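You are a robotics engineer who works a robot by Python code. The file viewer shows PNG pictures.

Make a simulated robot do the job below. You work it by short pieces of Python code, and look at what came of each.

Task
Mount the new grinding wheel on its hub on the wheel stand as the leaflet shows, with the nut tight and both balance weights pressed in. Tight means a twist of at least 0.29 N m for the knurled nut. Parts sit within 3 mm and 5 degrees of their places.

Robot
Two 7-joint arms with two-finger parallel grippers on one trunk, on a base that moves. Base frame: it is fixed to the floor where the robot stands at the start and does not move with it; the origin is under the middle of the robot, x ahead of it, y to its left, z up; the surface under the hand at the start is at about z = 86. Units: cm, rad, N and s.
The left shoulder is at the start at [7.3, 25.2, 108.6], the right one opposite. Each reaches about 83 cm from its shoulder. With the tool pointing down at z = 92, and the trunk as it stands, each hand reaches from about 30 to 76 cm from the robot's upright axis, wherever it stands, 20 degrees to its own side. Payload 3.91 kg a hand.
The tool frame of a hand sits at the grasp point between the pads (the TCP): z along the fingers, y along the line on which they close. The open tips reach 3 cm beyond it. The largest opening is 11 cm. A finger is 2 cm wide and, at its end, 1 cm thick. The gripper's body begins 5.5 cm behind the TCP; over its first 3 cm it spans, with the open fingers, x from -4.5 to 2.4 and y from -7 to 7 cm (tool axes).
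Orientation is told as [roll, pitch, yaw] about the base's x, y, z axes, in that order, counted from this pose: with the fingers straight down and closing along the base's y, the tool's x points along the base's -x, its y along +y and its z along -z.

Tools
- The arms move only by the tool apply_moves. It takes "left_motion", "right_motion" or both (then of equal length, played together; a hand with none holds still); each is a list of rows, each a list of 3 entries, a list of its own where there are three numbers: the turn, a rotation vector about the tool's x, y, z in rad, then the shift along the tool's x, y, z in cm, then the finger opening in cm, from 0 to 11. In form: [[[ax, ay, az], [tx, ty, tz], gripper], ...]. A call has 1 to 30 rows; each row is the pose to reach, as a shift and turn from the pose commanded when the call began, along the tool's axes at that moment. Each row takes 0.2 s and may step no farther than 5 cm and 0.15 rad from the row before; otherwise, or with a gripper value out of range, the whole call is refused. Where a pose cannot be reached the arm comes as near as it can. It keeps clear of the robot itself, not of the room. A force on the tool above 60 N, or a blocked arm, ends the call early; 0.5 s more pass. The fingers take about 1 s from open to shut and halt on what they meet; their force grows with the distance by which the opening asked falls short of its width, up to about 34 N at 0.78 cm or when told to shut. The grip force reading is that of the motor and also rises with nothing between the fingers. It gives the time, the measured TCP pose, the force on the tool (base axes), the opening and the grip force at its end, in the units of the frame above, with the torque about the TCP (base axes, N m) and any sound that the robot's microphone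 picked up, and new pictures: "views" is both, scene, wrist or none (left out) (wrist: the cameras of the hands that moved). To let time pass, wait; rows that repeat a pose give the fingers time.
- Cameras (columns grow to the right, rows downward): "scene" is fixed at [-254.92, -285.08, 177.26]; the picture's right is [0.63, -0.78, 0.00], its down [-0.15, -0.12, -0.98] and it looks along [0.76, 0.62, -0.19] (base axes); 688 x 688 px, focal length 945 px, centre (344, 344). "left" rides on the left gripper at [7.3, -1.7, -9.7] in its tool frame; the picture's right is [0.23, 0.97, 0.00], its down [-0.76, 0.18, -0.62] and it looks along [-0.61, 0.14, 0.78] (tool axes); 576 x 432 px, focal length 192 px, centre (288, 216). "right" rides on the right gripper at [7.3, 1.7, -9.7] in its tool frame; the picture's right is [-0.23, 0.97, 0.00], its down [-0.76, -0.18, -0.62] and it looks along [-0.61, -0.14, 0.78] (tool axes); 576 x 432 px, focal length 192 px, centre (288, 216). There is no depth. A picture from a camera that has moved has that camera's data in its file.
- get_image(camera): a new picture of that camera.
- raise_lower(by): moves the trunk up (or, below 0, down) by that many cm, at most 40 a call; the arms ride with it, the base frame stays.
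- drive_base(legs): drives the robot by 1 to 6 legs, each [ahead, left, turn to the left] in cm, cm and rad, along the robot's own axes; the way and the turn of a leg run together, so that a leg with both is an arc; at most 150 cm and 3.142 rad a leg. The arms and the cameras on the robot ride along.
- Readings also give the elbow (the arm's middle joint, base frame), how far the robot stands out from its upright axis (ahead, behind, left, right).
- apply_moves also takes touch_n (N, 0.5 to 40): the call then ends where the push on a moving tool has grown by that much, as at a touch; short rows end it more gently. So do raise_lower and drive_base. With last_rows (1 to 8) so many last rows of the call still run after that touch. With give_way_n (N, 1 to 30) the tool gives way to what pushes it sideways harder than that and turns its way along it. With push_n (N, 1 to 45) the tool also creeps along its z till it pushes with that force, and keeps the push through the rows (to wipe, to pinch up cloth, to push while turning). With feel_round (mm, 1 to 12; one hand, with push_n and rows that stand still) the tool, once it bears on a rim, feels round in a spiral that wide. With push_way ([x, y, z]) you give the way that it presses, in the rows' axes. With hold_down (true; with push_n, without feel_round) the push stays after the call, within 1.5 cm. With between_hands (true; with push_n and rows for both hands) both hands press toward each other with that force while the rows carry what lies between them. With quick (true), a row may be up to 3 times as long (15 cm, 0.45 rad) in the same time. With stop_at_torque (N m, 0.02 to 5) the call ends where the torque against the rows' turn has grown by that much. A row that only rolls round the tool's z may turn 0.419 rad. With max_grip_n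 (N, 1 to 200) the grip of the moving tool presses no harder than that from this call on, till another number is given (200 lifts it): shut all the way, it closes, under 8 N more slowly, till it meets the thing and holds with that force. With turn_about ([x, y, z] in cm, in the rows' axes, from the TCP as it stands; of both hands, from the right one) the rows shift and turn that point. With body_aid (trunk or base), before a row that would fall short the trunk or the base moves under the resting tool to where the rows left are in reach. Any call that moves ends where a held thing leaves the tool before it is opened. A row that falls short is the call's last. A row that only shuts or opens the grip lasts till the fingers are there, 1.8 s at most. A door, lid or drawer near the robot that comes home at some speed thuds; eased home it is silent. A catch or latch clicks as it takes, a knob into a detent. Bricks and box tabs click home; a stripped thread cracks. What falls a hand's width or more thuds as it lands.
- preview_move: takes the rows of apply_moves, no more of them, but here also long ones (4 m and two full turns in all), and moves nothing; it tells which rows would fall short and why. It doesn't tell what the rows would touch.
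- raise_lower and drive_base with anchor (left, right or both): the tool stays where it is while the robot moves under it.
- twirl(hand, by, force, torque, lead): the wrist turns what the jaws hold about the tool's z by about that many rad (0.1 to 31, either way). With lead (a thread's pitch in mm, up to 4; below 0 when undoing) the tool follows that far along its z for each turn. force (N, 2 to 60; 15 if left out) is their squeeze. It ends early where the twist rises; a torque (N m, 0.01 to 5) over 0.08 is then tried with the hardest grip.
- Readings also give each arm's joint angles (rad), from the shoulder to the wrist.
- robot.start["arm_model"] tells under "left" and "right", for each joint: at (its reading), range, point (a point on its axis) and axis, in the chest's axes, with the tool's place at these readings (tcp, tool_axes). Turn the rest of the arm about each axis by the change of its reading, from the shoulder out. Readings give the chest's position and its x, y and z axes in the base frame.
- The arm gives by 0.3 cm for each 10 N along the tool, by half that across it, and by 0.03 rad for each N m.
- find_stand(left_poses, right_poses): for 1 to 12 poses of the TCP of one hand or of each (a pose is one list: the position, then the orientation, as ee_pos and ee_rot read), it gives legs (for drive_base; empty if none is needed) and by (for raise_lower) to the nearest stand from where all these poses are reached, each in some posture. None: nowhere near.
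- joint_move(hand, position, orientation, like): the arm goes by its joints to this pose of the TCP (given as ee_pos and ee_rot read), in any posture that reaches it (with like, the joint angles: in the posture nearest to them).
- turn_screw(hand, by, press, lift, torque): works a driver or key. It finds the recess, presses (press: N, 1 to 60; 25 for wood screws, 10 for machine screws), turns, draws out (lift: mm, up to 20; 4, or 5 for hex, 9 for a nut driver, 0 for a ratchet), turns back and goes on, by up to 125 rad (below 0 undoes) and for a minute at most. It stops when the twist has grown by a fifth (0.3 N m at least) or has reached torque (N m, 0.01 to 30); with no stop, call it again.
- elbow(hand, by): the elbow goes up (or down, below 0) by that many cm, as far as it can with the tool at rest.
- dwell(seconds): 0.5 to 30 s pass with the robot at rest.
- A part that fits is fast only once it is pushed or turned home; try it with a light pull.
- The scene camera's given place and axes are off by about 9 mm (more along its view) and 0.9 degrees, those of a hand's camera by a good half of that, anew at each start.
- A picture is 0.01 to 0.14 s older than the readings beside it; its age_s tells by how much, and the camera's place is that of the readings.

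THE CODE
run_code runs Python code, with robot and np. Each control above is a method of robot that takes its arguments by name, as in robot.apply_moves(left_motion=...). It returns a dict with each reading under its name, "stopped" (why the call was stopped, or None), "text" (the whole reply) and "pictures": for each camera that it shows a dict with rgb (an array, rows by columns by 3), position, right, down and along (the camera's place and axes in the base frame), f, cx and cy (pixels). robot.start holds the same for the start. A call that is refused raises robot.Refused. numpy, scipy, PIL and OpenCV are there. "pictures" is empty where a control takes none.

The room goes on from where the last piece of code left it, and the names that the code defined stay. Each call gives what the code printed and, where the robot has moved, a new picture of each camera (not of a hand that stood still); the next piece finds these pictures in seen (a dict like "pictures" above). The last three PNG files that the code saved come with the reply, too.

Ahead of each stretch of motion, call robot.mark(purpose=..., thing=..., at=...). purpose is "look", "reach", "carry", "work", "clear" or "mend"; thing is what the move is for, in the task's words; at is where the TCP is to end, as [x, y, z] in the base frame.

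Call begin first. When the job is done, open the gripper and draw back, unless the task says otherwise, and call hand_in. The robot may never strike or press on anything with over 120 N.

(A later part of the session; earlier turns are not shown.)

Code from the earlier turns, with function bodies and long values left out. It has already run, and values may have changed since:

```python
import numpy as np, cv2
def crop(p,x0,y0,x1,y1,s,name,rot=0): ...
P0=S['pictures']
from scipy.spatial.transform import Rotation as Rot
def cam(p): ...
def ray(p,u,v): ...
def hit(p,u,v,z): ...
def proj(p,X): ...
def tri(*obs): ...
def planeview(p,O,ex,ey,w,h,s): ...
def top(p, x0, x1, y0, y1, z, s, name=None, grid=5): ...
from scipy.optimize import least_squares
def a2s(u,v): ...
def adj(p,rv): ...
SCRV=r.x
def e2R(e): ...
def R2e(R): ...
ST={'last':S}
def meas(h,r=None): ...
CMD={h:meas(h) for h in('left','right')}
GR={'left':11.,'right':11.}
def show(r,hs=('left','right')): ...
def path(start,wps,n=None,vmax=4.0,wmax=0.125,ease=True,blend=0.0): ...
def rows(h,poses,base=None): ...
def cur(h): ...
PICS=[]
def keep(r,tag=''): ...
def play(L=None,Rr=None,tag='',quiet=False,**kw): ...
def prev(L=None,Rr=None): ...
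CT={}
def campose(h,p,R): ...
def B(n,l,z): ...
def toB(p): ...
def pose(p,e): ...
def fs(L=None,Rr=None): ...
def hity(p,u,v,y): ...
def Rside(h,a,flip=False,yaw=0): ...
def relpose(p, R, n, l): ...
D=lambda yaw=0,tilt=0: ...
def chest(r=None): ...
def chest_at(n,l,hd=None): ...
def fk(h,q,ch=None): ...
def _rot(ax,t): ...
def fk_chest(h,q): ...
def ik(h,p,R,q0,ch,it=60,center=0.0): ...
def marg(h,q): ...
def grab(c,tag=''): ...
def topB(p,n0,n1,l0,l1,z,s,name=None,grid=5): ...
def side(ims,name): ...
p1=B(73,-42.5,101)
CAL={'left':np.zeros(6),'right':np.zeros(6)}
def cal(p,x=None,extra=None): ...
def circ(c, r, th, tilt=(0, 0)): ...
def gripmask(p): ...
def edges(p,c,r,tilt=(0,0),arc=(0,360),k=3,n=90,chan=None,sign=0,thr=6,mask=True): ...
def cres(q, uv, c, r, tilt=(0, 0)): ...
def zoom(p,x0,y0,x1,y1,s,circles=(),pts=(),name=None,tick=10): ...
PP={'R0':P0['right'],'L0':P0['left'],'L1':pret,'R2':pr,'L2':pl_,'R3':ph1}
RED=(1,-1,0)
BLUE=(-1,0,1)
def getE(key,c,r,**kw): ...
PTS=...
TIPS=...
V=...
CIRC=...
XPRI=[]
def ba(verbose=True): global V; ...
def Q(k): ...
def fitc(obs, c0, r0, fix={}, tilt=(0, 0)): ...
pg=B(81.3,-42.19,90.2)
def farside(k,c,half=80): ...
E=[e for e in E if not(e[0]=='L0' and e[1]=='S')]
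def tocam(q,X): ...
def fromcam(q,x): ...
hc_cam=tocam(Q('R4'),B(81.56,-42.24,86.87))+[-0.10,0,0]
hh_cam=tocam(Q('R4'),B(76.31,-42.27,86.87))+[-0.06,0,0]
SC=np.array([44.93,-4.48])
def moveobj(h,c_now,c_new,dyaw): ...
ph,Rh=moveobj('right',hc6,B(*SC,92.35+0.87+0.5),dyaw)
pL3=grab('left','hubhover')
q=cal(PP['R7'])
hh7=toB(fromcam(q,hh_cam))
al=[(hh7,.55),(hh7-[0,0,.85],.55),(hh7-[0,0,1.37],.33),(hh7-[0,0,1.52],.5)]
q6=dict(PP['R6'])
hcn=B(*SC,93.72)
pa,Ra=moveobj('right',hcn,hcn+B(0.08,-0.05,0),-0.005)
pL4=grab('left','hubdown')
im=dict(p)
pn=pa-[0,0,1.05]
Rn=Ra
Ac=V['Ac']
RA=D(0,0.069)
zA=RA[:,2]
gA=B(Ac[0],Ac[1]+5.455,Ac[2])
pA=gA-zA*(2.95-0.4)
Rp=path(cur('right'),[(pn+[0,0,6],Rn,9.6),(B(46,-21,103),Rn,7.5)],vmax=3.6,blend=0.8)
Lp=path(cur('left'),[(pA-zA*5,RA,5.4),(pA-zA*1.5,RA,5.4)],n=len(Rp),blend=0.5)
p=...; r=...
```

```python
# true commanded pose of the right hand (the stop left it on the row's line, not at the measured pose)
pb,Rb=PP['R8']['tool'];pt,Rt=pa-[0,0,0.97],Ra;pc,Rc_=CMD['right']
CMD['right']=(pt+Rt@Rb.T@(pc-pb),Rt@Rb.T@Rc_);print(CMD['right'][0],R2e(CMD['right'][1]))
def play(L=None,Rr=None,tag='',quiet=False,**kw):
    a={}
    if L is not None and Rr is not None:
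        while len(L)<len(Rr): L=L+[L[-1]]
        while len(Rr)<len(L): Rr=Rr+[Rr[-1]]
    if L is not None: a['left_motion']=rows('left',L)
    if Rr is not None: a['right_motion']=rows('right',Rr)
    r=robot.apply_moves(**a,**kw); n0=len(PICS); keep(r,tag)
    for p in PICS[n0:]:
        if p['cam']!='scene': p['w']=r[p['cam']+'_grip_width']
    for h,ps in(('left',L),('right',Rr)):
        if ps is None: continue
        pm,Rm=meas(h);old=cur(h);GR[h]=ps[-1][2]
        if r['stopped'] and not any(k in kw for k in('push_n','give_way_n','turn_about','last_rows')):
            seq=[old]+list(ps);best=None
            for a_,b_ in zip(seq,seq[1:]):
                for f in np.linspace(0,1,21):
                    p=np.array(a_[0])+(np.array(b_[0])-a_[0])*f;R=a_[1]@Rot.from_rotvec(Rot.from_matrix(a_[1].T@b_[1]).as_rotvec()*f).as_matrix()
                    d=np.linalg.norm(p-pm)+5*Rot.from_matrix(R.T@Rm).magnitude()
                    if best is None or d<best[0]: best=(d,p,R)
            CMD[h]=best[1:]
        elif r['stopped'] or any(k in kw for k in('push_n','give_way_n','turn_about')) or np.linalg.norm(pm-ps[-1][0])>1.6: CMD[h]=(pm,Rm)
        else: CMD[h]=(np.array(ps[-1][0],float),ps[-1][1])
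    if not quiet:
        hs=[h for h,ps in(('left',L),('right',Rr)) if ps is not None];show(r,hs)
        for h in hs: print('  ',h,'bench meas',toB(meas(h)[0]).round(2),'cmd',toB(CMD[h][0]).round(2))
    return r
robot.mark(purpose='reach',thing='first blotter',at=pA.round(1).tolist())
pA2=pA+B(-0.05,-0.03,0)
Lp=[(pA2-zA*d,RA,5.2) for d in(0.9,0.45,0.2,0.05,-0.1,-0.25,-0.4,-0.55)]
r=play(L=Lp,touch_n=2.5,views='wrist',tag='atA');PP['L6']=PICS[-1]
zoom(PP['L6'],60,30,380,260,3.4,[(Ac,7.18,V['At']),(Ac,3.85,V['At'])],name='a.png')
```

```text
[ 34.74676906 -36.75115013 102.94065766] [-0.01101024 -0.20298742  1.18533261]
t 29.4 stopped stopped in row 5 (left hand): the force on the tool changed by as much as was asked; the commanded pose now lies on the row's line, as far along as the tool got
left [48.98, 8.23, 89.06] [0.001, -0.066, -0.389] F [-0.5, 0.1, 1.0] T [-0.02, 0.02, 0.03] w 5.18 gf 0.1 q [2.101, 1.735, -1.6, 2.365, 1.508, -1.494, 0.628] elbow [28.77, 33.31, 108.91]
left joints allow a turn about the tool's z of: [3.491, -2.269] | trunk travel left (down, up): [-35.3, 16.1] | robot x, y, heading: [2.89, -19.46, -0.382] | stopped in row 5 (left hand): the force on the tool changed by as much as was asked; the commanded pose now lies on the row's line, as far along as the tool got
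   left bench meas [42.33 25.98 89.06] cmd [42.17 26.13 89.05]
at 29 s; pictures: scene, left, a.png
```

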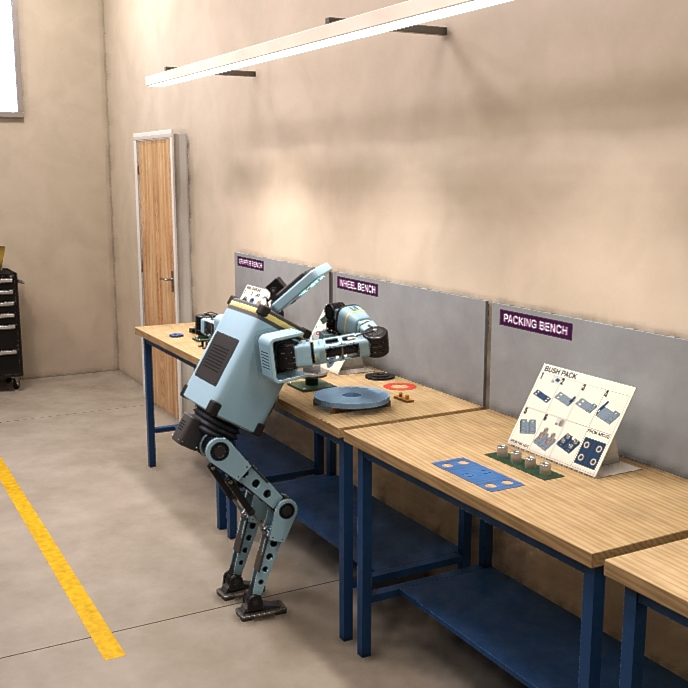

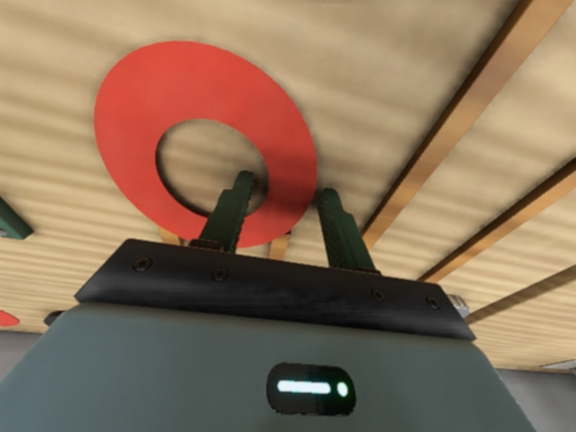

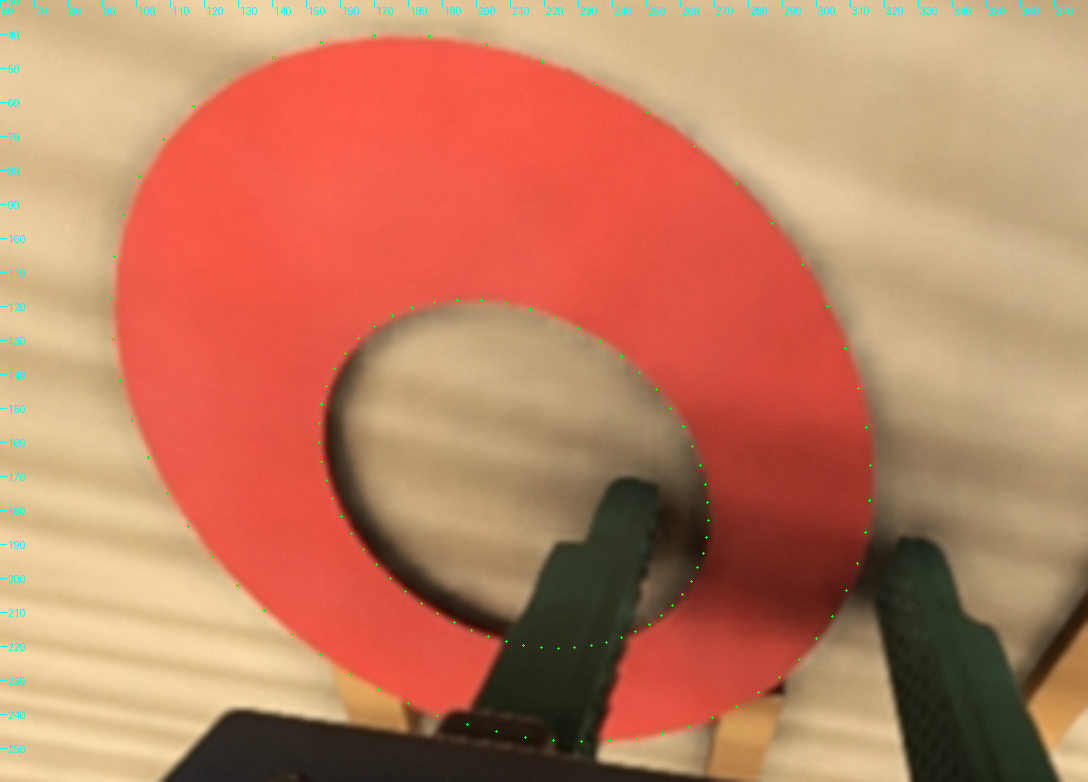

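```python
pc=CMD['left'][0]+[0,0,0.03]
r=play(L=[(pc,RA,2.0)],max_grip_n=10,views='wrist',tag='gripA');PP['L7']=PICS[-1]
print(r['left_grip_width'])
if 3.0<r['left_grip_width']<3.8:
    pv=B(44.3,5.5,101.5);Rv=D(0,0)
    Lp=path(cur('left'),[(pc+B(0,-0.3,4),RA,2.0),(B(43,19,100.5),D(0,0.03),2.0),(pv,Rv,2.0)],vmax=3.6,blend=0.9)
    r2=prev(L=Lp)
    if 'every row' in r2['text']:
        robot.mark(purpose='carry',thing='first blotter',at=pv.round(1).tolist())
        r=play(L=Lp,views='wrist',tag='carryA');PP['L8']=PICS[-1]
        zoom(PP['L8'],40,20,380,260,3.4,[([*SC,92.7],6.8),([*SC,95.5],3.78),([*SC,97.6],1.5)],name='a.png')
```

```text
t 31.0 stopped None
left [48.98, 8.23, 89.06] [0.001, -0.066, -0.389] F [-0.4, -0.4, -0.6] T [0.01, 0.02, 0.0] w 3.39 gf 9.6 q [2.101, 1.735, -1.6, 2.365, 1.508, -1.494, 0.628] elbow [28.77, 33.31, 108.91]
left joints allow a turn about the tool's z of: [3.491, -2.269] | trunk travel left (down, up): [-35.3, 16.1] | robot x, y, heading: [2.89, -19.46, -0.382]
   left bench meas [42.33 25.98 89.06] cmd [42.17 26.13 89.08]
3.39
every row is in reach
t 33.5 stopped None
left [43.02, -11.73, 101.48] [0.002, 0.002, -0.385] F [0.0, 0.2, 0.5] T [0.02, -0.02, 0.02] w 3.39 gf 9.0 q [2.325, 0.99, -1.377, 2.365, 1.932, -1.747, 1.417] elbow [46.89, 17.89, 114.06]
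left joints allow a turn about the tool's z of: [4.363, -1.571] | trunk travel left (down, up): [-35.3, 16.1] | robot x, y, heading: [2.89, -19.46, -0.382]
   left bench meas [ 44.28   5.24 101.48] cmd [ 44.3   5.5 101.5]
at 33 s; pictures: scene, left, a.png
```

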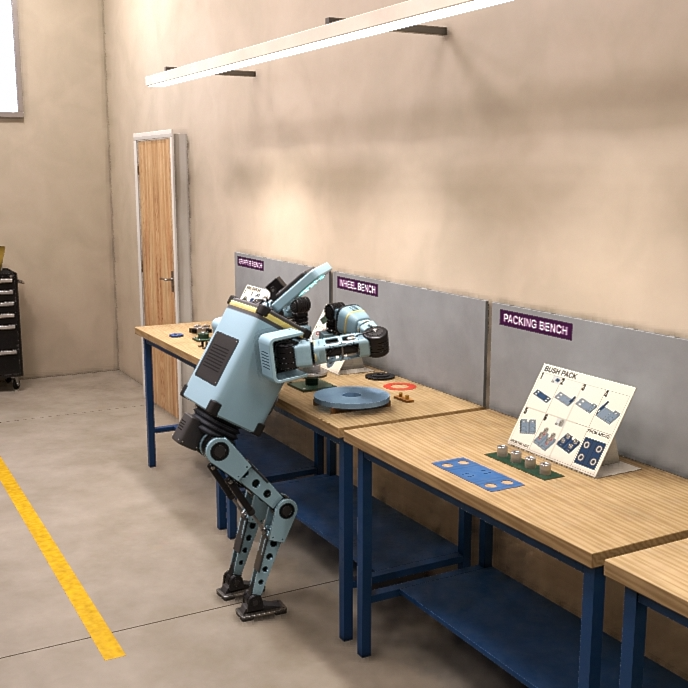

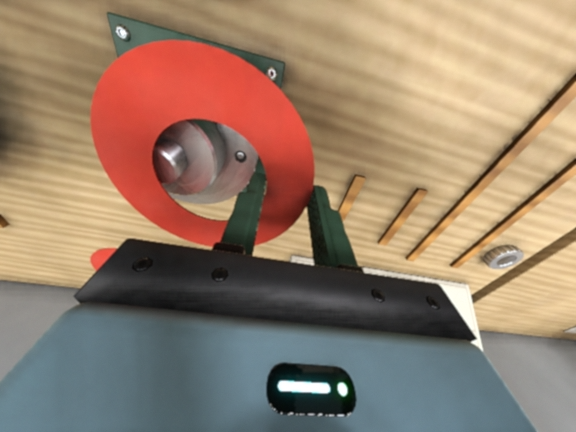

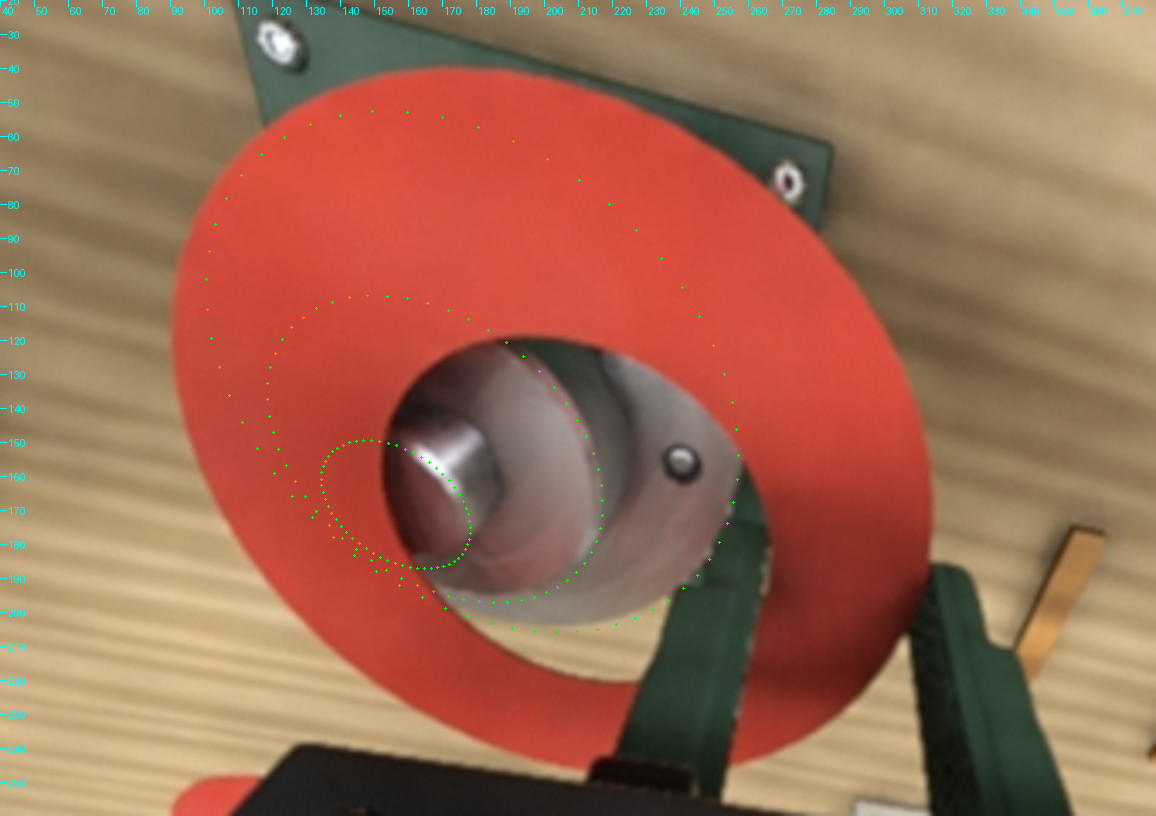

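```python
for k in('L5','L6'):
    E.append((k,'Ao',getE(k,V['Ac'],V['ro'][0],tilt=V['At'],chan=RED,sign=-1,k=4)));E.append((k,'Ai',getE(k,V['Ac'],V['ri'][0],tilt=V['At'],chan=RED,sign=1,k=4,n=60)))
E.append(('R9','Bo',getE('R9',V['Bc'],V['ro'][0],chan=RED,sign=-1,k=4)));E.append(('R9','Bi',getE('R9',V['Bc'],V['ri'][0],chan=RED,sign=1,k=4,n=60)))
E.append(('R9','Wo',getE('R9',V['Wc'],15,chan=BLUE,sign=-1,k=5,n=60,arc=(30,150))))
side([zoom(PP['L8'],108,20,138,50,8,tick=5),zoom(PP['L8'],257,58,287,88,8,tick=5),zoom(PP['L8'],225,141,255,171,8,tick=5),zoom(PP['R7'],163,63,193,93,8,tick=5),zoom(PP['R7'],342,6,372,36,8,tick=5)],'a.png')
side([zoom(PP['R9'],249,170,279,200,8,tick=5),zoom(PP['R9'],337,151,367,181,8,tick=5),zoom(PP['R9'],297,195,327,225,8,tick=5),zoom(PP['L5'],0,207,30,237,8,tick=5),zoom(PP['R8'],160,70,190,100,8,tick=5),zoom(PP['R8'],345,8,375,38,8,tick=5)],'b.png')
```

```text
at 33 s; pictures: a.png, b.png
```

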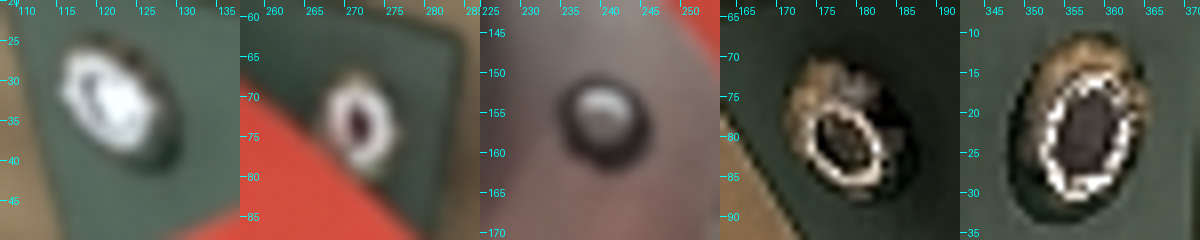

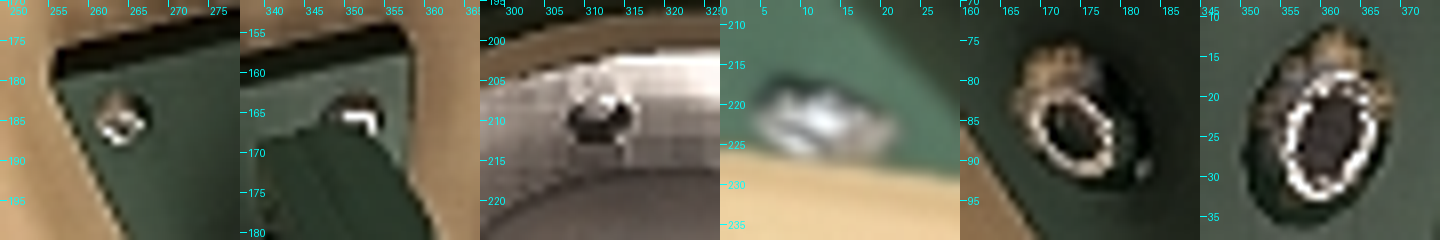

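```python
PTS['bNR'].update(L8=(121.3,32.7),R7=(357.8,23),R8=(361,24.9));PTS['bNL']['L8']=(271.8,73.5)
PTS['bFR'].update(R7=(178.6,81.8),R8=(174.6,86.7),R9=(263.9,185.7));PTS['pinL']['L8']=(240.2,155.4)
import inspect
XSIG=np.array([.08]*3+[.002]*3)
def ba(verbose=True,only=None):
    global V
    W={k:np.array(v,float) for k,v in V.items()}
    for n,o in PTS.items():
        if len(o)>1 and 'P'+n not in W: W['P'+n]=toB(tri(*[(cal(PP[k]),*uv) for k,uv in o.items()])[0])
    for h in CAL: W['cal'+h]=CAL[h].copy()
    used=sorted({k for k,n,e in E if len(e)>2}|{k for o in PTS.values() if len(o)>1 for k in o})
    for k in used: W.setdefault('x'+k,np.zeros(6))
    names=[n for n in W if not(n.startswith('x') and n[1:] not in used)];idx=np.cumsum([0]+[len(W[n]) for n in names])
    def un(x): return {n:x[idx[i]:idx[i+1]] for i,n in enumerate(names)}
    def res(x,det=False):
        U=un(x);Qs={k:cal(PP[k],U['cal'+PP[k]['cam']],U['x'+k]) for k in used};out=[];dd={}
        for k,n,e in E:
            if len(e)<3: continue
            c,r,t=CIRC[n](U);rr=cres(Qs[k],e,c,r,t);dd[k+n]=rr;out.append(rr/0.3*min(1,np.sqrt(12/len(e))))
        for n,o in PTS.items():
            if len(o)<2: continue
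            for k,uv in o.items():
                rr=proj(Qs[k],B(*U['P'+n]))-uv;dd[k+n]=rr;out.append(rr/0.5)
        for k,sx,sy,uv in TIPS:
            h=PP[k]['cam'];q=cal(dict(campose(h,np.zeros(3),np.eye(3)),cam=h),U['cal'+h])
            rr=proj(q,np.array([sx*U['tip'][0],sy*5.5,U['tip'][1]]))-uv;dd['tip%s%d%d'%(k,sx,sy)]=rr;out.append(rr/0.6)
        out.append((U['tip']-[1,3])/[.15,.03])
        for h in CAL: out.append(U['cal'+h]/np.array([.3]*3+[.006]*3))
        for k in used: out.append(U['x'+k]/XSIG)
        for f in XPRI: out.append(np.atleast_1d(f(U)))
        return dd if det else np.concatenate(out)
    r=least_squares(res,np.concatenate([W[n] for n in names]),loss='soft_l1',f_scale=1.5,x_scale='jac',max_nfev=25)
    U=un(r.x);sd=un(np.sqrt(np.diag(np.linalg.pinv(r.jac.T@r.jac))))
    for h in CAL: CAL[h]=U['cal'+h].copy()
    V={k:v for k,v in U.items() if not k.startswith('cal')}
    if verbose:
        for n in names:
            if not n.startswith('x') and(only is None or n in only): print(n,U[n].round(4 if n.startswith('cal') else 3),'+-',sd[n].round(3))
        print({k:round(float(np.sqrt((v**2).mean())),2) for k,v in res(r.x,True).items() if np.sqrt((v**2).mean())>.35})
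    return r
# nominal camera in tool: mean over all pictures
for h in('left','right'):
    L_=[p for p in PP.values() if p['cam']==h];ts=np.array([p['tool'][1].T@(np.array(p['position'])-p['tool'][0]) for p in L_]);Rs=np.array([cam(p)[1]@p['tool'][1] for p in L_])
    U_,_,Vt=np.linalg.svd(Rs.mean(0));CT[h]=(ts.mean(0),U_@Vt);print(h,ts.mean(0).round(3),ts.std(0).round(3),Rs.std(0).max())
XPRI=[lambda U:(U['Bc'][2]-86.1)/0.07]
r=ba()
print({k:v[:3].round(2) for k,v in V.items() if k.startswith('x')})
```

```text
left [ 7.394 -1.668 -9.712] [0.066 0.026 0.057] 0.0012476758262136786
right [ 7.299  1.764 -9.832] [0.081 0.054 0.092] 0.00129831533327273
Bc [ 78.591 -21.654  85.983] +- [0.059 0.05  0.066]
ro [7.182] +- [0.009]
ri [3.836] +- [0.006]
Ac [42.432 20.703 86.41 ] +- [0.05  0.044 0.067]
At [ 0.001 -0.069] +- [0.002 0.003]
Wc [ 44.221 -41.512  90.27 ] +- [0.058 0.054 0.137]
Wr [15.005] +- [0.049]
tip [0.963 2.972] +- [0.021 0.036]
PbNL [38.056  2.275 87.187] +- [0.051 0.056 0.104]
PbFL [51.661  2.315 87.239] +- [0.122 0.133 0.244]
PbFR [ 51.894 -11.082  87.056] +- [0.083 0.084 0.164]
PpinL [44.907  0.693 92.342] +- [0.049 0.051 0.083]
PpinR [44.923 -9.631 92.329] +- [0.053 0.056 0.085]
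Phubhole [ 76.254 -42.258  86.899] +- [0.195 0.079 0.272]
PblkNL [ 65.451 -38.355  86.506] +- [0.07  0.067 0.244]
PblkFL [ 69.128 -38.286  86.497] +- [0.106 0.074 0.298]
PblkNR [ 65.561 -48.387  86.581] +- [0.085 0.11  0.272]
PblkFR [ 69.221 -48.314  86.585] +- [0.108 0.102 0.239]
PwR [ 67.329 -45.831  88.038] +- [0.09  0.084 0.225]
PwL [ 67.282 -40.827  88.069] +- [0.082 0.065 0.192]
Sc [44.912 -4.465 91.754] +- [0.049 0.051 0.082]
Sr [6.468] +- [0.052]
PbNR [ 38.127 -11.302  87.303] +- [0.053 0.059 0.123]
calleft [ 0.0294 -0.093   0.193  -0.0016  0.0022 -0.001 ] +- [0.035 0.05  0.061 0.003 0.002 0.001]
calright [-0.2087 -0.1548 -0.0469 -0.0016  0.     -0.0023] +- [0.031 0.04  0.057 0.001 0.001 0.001]
{'R0bNR': 0.45, 'R6pinL': 0.88, 'R0pinR': 0.42, 'R2blkNR': 0.56, 'tipR01-1': 0.41, 'tipR0-1-1': 0.47, 'tipR011': 0.79, 'tipR0-11': 0.57, 'tipL0-1-1': 0.38, 'tipL011': 0.42, 'tipL0-11': 0.75}
{'xR0': array([ 0.11,  0.01, -0.13]), 'xL0': array([ 0.02, -0.06, -0.06]), 'xL1': array([ 0.01, -0.  , -0.02]), 'xR2': array([ 0.06, -0.01,  0.05]), 'xL2': array([ 0.03,  0.05, -0.06]), 'xR3': array([ 0.01, -0.  , -0.02]), 'xR4': array([ 0.03, -0.01, -0.06]), 'xR6': array([-0.09, -0.  , -0.05]), 'xL5': array([0.  , 0.01, 0.08]), 'xL6': array([-0.03, -0.04, -0.07]), 'xL8': array([0.04, 0.07, 0.06]), 'xR7': array([-0.1 , -0.06, -0.02]), 'xR8': array([-0.  , -0.  , -0.02]), 'xR9': array([-0.01, -0.06, -0.01])}
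at 33 s; pictures: none, as the robot has not moved
```

```python
NOM={'left':np.array([7.3,-1.7,-9.7]),'right':np.array([7.3,1.7,-9.7])}
def toolfrom(p):
    h=p['cam'];Rc=cam(p)[1];U_,_,Vt=np.linalg.svd(Rc);Rc=U_@Vt;R=Rc.T@CT[h][1];return np.array(p['position'])-R@NOM[h],R
for k,c_ in(('L5',pA-zA*1.5),('L8',B(44.3,5.5,101.5)),('R3',p1),('R4',pg),('R5',pg),('R6',B(55.5,-10.5,101)),('R7',ph)):
    print(k,'cam-derived',toB(toolfrom(PP[k])[0]-c_).round(2),'reading',toB(PP[k]['tool'][0]-c_).round(2))
def fitring(q,eo,ei,c0,t0=(0,0),ro=None,ri=None):
    ro=ro or V['ro'][0];ri=ri or V['ri'][0]
    r=least_squares(lambda x:np.r_[cres(q,eo,x[:3],ro,x[3:]),cres(q,ei,x[:3],ri,x[3:])],np.r_[c0,t0],loss='soft_l1',f_scale=.3)
    return r.x,np.median(np.abs(r.fun))
c0=[44.3,0.05,98.95]
eo=getE('L8',c0,7.18,chan=RED,sign=-1,k=6,thr=8);ei=getE('L8',c0,3.84,chan=RED,sign=1,k=6,n=60,thr=8)
x8,m=fitring(Q('L8'),eo,ei,c0);print(x8.round(3),m,len(eo),len(ei))
q8=dict(PP['L8']);q8.update(Q('L8'))
SC=np.array([44.915,-4.47])
zoom(q8,80,30,330,255,4,[([*SC,92.7],6.8),([*SC,95.6],3.55),([*SC,95.35],3.78),([*SC,97.65],1.35),(x8[:3],7.18,x8[3:]),(x8[:3],3.84,x8[3:])],name='a.png')
```

```text
L5 cam-derived [-0.07 -0.15  0.01] reading [ 0.14 -0.15 -0.07]
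L8 cam-derived [-0.2  -0.23 -0.09] reading [-0.02 -0.26 -0.02]
R3 cam-derived [0.   0.04 0.08] reading [-0.08 -0.03  0.04]
R4 cam-derived [-0.03 -0.13  0.21] reading [-0.02 -0.2   0.09]
R5 cam-derived [-0.04 -0.06  0.19] reading [ 0.06 -0.12  0.02]
R6 cam-derived [-0.17 -0.04 -0.01] reading [ 0.02  0.01 -0.01]
R7 cam-derived [-0.25  0.12  0.15] reading [-0.15  0.14 -0.17]
[44.281 -0.11  98.735 -0.     0.   ] 0.16021648757050705 67 41
at 33 s; pictures: a.png
```

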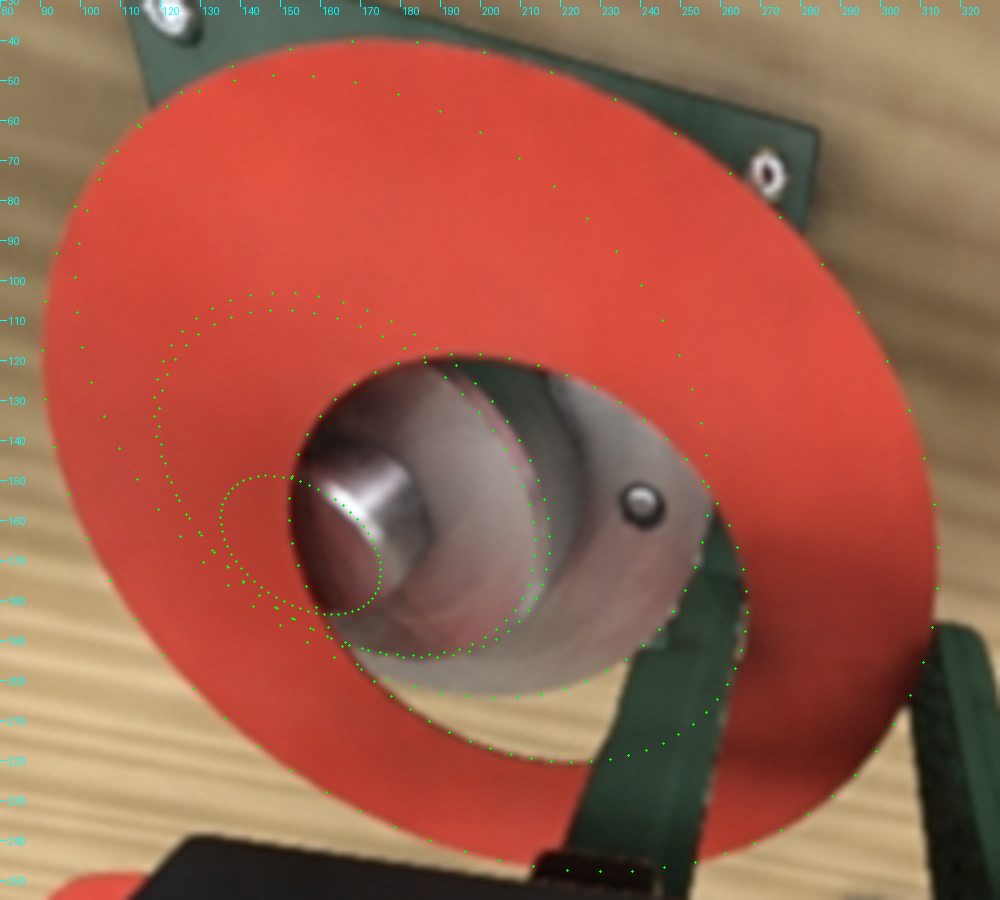

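```python
def fitring(q,eo,ei,c0,t0=(0,0),ro=None,ri=None):
    ro=ro or V['ro'][0];ri=ri or V['ri'][0];x0=np.r_[c0,t0]
    f=lambda d:np.r_[cres(q,eo,(x0+d-1)[:3],ro,(x0+d-1)[3:]),cres(q,ei,(x0+d-1)[:3],ri,(x0+d-1)[3:])]
    r=least_squares(f,np.ones(5),loss='soft_l1',f_scale=.3,diff_step=1e-4)
    return x0+r.x-1,np.median(np.abs(r.fun))
x8,m=fitring(Q('L8'),eo,ei,c0);print(x8.round(4),m)
print(np.round(cres(Q('L8'),eo,x8[:3],V['ro'][0],x8[3:]),1))
```

```text
[ 4.42809e+01 -1.09600e-01  9.87351e+01 -1.00000e-04  2.00000e-04] 0.1602112302057428
[ 0.   0.2  0.   0.  -0.1 -0.2 -0.5 -0.7 -0.8 -1.3 -0.8 -0.3 -0.3 -0.2
 -0.2 -0.2 -0.1 -0.  -0.   0.1  0.1  0.   0.4  0.3  0.3  0.6  0.3  0.4
  0.3  0.1  0.3  0.2 -0.   0.3  0.1  0.   0.2  0.2  0.2 -0.  -0.   0.
  0.2 -0.   0.   0.  -0.1 -0.1  0.  -0.  -0.2  0.1 -0.1 -0.1 -0.1  0.
  0.   0.  -0.1  0.   0.1  0.1  0.  -0.   0.1  0.   0.1]
at 33 s; pictures: none, as the robot has not moved
```

```python
d=B(SC[0]-x8[0],SC[1]-x8[1],0);p0_,Rv=CMD['left']
ph=p0_+d+[0,0,-(x8[2]-96.2)]
Lp=path(cur('left'),[(p0_+d*0.85,Rv,2.0),(ph+[0,0,1.2],Rv,2.0),(ph,Rv,2.0)],vmax=1.8,blend=0.3)
robot.mark(purpose='carry',thing='first blotter',at=ph.round(1).tolist())
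r=play(L=Lp,views='wrist',tag='hoverA');PP['L9']=PICS[-1]
ringcam=tocam(Q('L8'),B(*x8[:3]));c9=toB(fromcam(cal(PP['L9']),ringcam));print(c9)
zoom(PP['L9'],130,90,300,240,6,[([c9[0],c9[1],c9[2]-0.6],3.55),([c9[0],c9[1],c9[2]-0.6],1.5),([c9[0],c9[1],c9[2]+1.45],1.35),(c9,3.84)],name='a.png')
```

```text
t 34.9 stopped None
left [42.13, -15.91, 99.03] [0.002, 0.001, -0.387] F [-1.1, 0.5, 1.6] T [-0.02, 0.1, -0.05] w 3.39 gf 8.8 q [2.274, 0.841, -1.417, 2.346, 1.85, -1.691, 1.527] elbow [49.81, 13.71, 113.54]
left joints allow a turn about the tool's z of: [4.538, -1.571] | trunk travel left (down, up): [-35.3, 16.1] | robot x, y, heading: [2.89, -19.46, -0.382]
   left bench meas [45.02  1.03 99.03] cmd [44.93  1.14 98.96]
[44.86740695 -4.5098627  96.37254065]
at 35 s; pictures: scene, left, a.png
```

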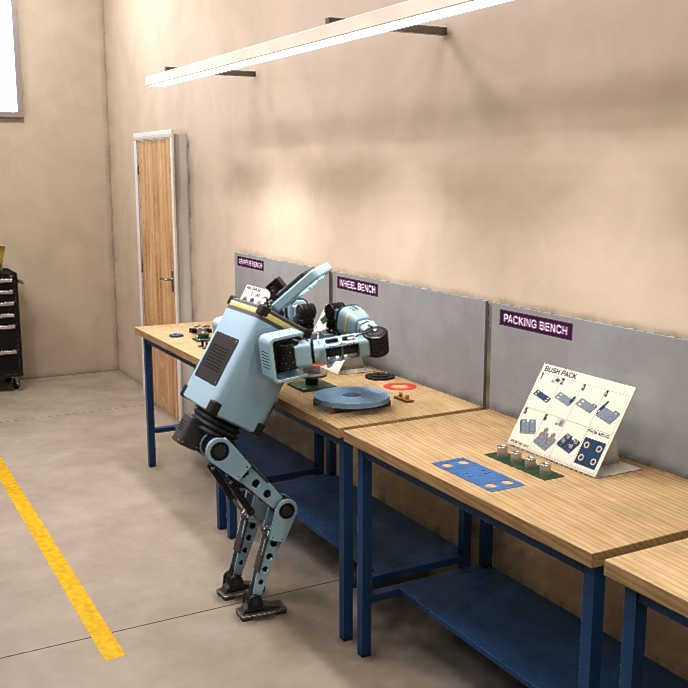

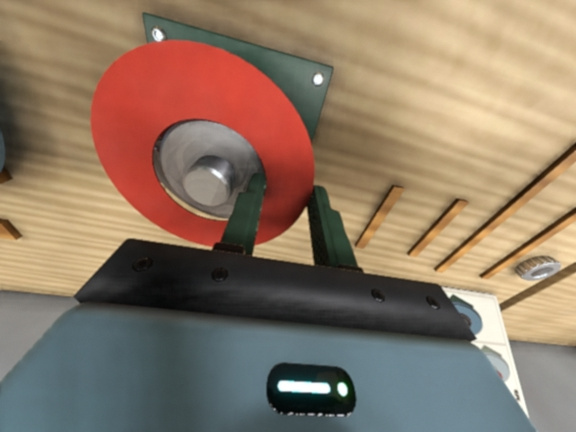

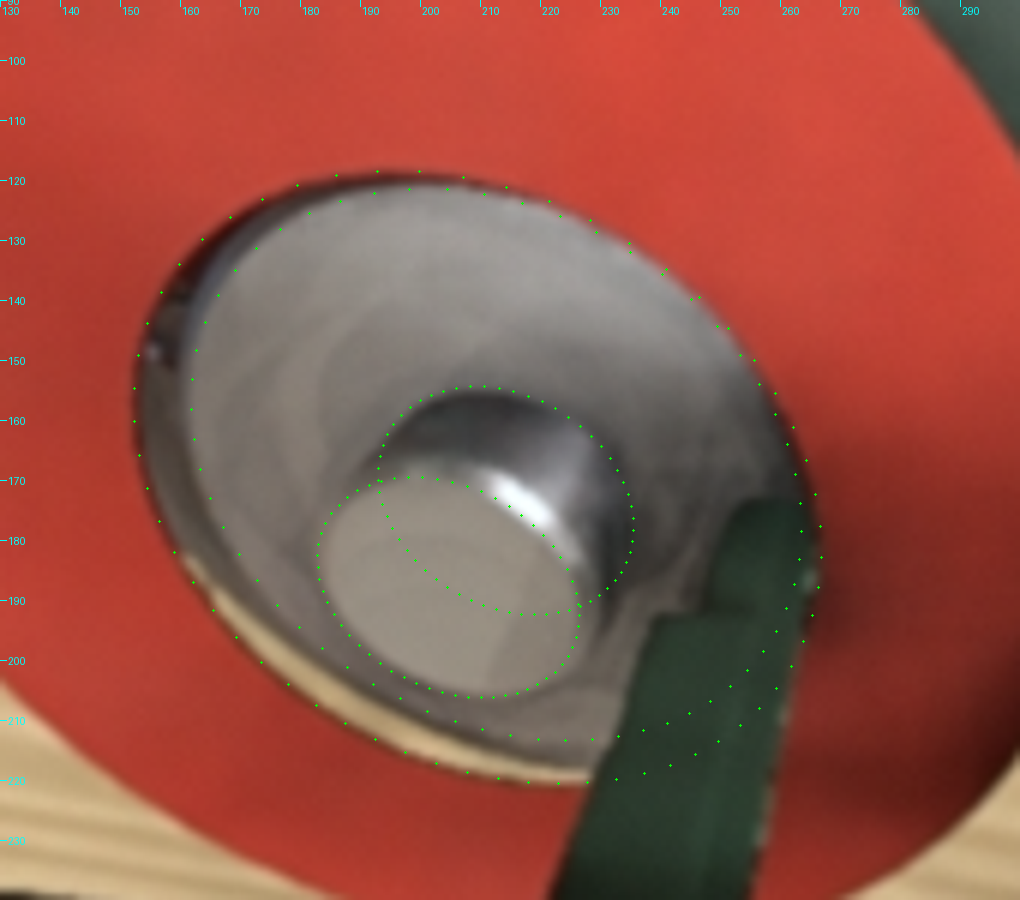

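```python
robot.mark(purpose='carry',thing='first blotter',at=(ph-[0,0,.35]).round(1).tolist())
r=play(L=[(ph+B(0.02,0,-d),Rv,2.0) for d in(0.15,0.3,0.45,0.6,0.75)],touch_n=2.5,tag='downA')
pc=CMD['left'][0]+[0,0,0.03]
robot.mark(purpose='clear',thing='first blotter',at=pc.round(1).tolist())
r=play(L=[(pc,Rv,4.2),(pc,Rv,4.2)],views='wrist',tag='relA');PP['L10']=PICS[-1]
pR=grab('right','relA');pR['w']=7.5
side([zoom(PP['L10'],70,20,340,260,3,[([*SC,92.8],7.18),([*SC,92.8],3.84)]),zoom(pR,250,170,370,260,5)],'a.png')
```

```text
t 35.8 stopped stopped in row 2 (left hand): the force on the tool changed by as much as was asked; the commanded pose now lies on the row's line, as far along as the tool got
left [42.16, -15.91, 99.03] [0.002, 0.001, -0.385] F [0.8, 0.5, 0.1] T [0.0, -0.02, -0.02] w 3.39 gf 8.4 q [2.272, 0.841, -1.417, 2.346, 1.85, -1.691, 1.527] elbow [49.77, 13.57, 113.59]
left joints allow a turn about the tool's z of: [4.538, -1.571] | trunk travel left (down, up): [-35.4, 16.0] | robot x, y, heading: [2.89, -19.46, -0.382] | stopped in row 2 (left hand): the force on the tool changed by as much as was asked; the commanded pose now lies on the row's line, as far along as the tool got
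   left bench meas [45.05  1.04 99.03] cmd [44.93  1.14 98.96]
t 36.3 stopped None
left [42.15, -15.91, 99.03] [0.002, 0.001, -0.385] F [0.3, 0.6, 0.3] T [-0.06, 0.03, -0.04] w 4.21 gf 0.1 q [2.272, 0.841, -1.417, 2.346, 1.85, -1.691, 1.527] elbow [49.77, 13.57, 113.59]
left joints allow a turn about the tool's z of: [4.538, -1.571] | trunk travel left (down, up): [-35.4, 16.0] | robot x, y, heading: [2.89, -19.46, -0.382]
   left bench meas [45.04  1.04 99.03] cmd [44.93  1.14 98.99]
at 36 s; pictures: scene, left, a.png
```

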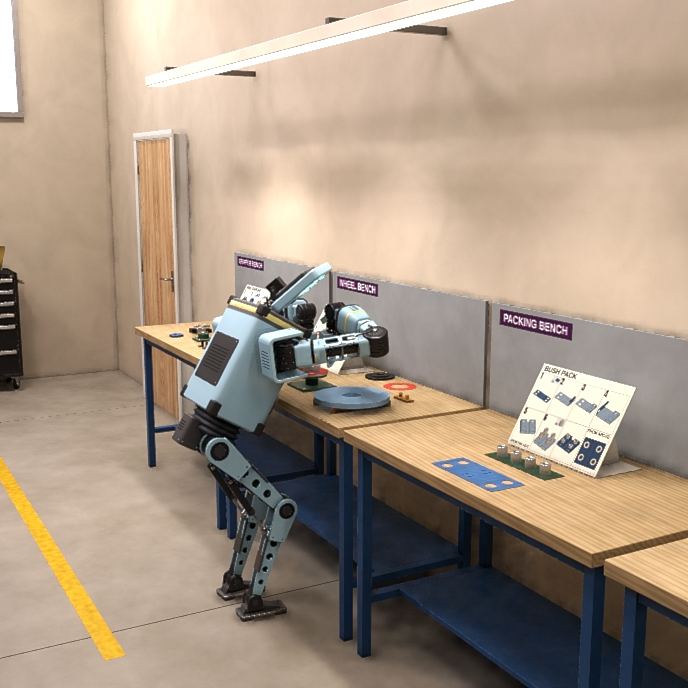

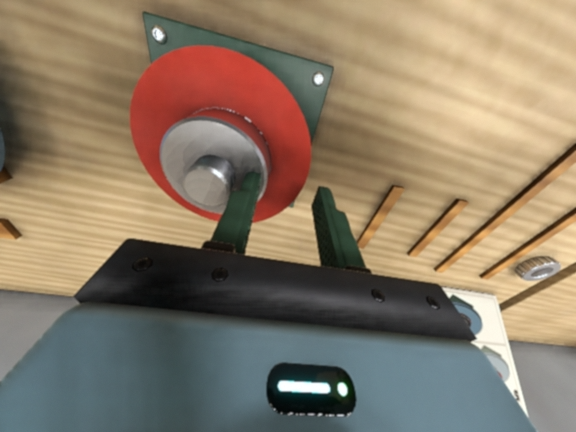

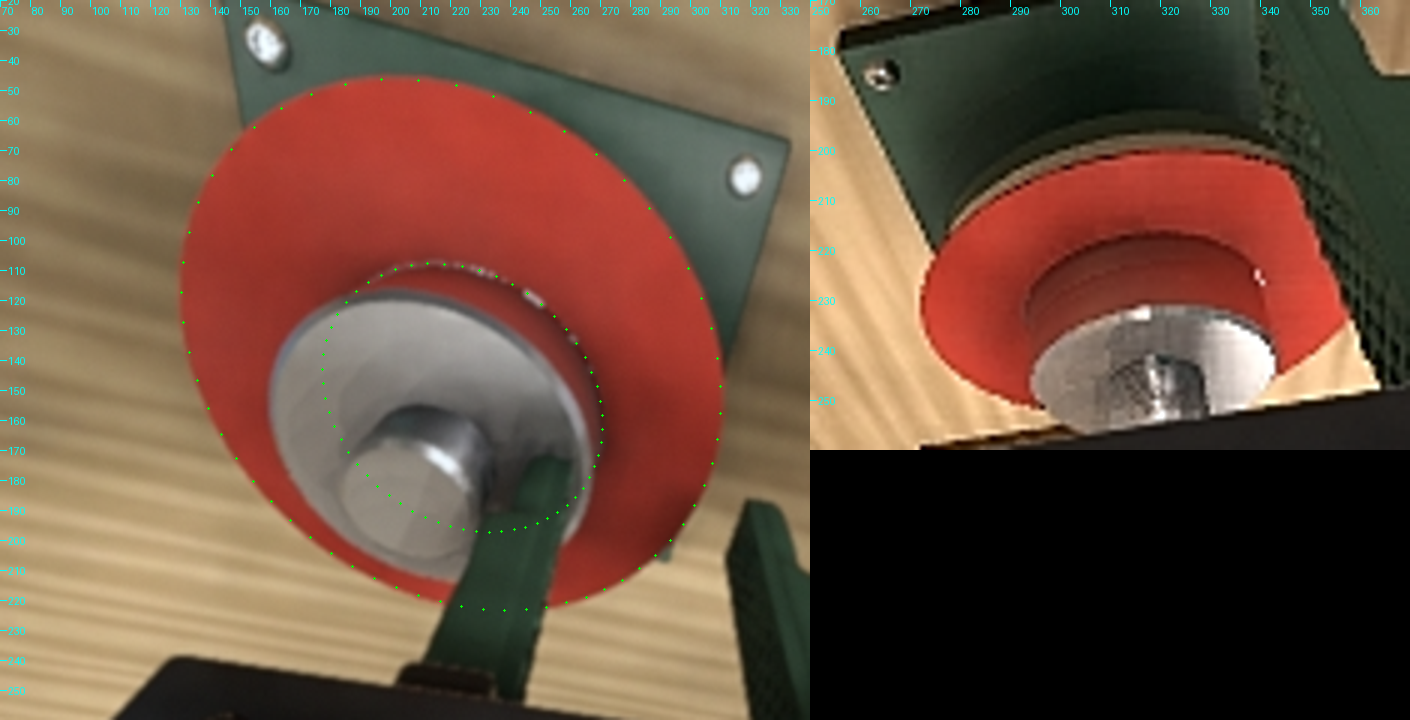

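```python
Wc=V['Wc']
obsT=[];obsB=[]
for k in('R0','R2'):
    f0,f1=farside(k,Wc,60)
    obsT.append((Q(k),getE(k,Wc,3.81,arc=(f0+170,f1+190),n=30,chan=BLUE,sign=1,k=3)))
    obsT.append((Q(k),getE(k,Wc,3.81,arc=(f0,f1),n=30,chan=(1,1,1),sign=1,k=2)))
    obsB.append((Q(k),getE(k,Wc-[0,0,2.5],3.81,arc=(f0,f1),n=30,chan=BLUE,sign=1,k=3)))
t_=fitc(obsT,Wc,3.81);print('bore top',t_,fitc(obsT,Wc,3.81,{'z':Wc[2]}))
t_=fitc(obsT,Wc,3.81,{'z':Wc[2]})[0]
print('bore bottom',fitc(obsB,Wc-[0,0,2.5],3.81,{'n':t_[0],'l':t_[1],'r':t_[3]}))
print('batten ends',toB(hit(Q('R0'),268,45,87.5)),toB(hit(Q('R2'),333,67,87.5)))
ps=adj(P0['scene'],SCRV)
side([zoom(PP['R0'],185,95,245,160,8,[(t_[:3],t_[3]),(t_[:3]-[0,0,2.5],t_[3])]),zoom(P0['scene'],305,378,400,420,9)],'a.png')
side([zoom(PP['L10'],0,110,60,260,5),zoom(PP['L8'],0,60,60,260,4),zoom(PP['R2'],315,50,355,90,10),zoom(PP['R0'],250,25,290,65,10)],'b.png')
```

```text
bore top (array([ 44.209, -41.535,  90.275,   3.822]), 0.09, 114) (array([ 44.212, -41.535,  90.27 ,   3.822]), 0.1, 114)
bore bottom (array([ 44.212, -41.535,  88.373,   3.822]), 0.05, 60)
batten ends [ 31.42453914 -33.2887138   87.5       ] [ 31.23579487 -49.92023441  87.5       ]
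at 36 s; pictures: a.png, b.png
```

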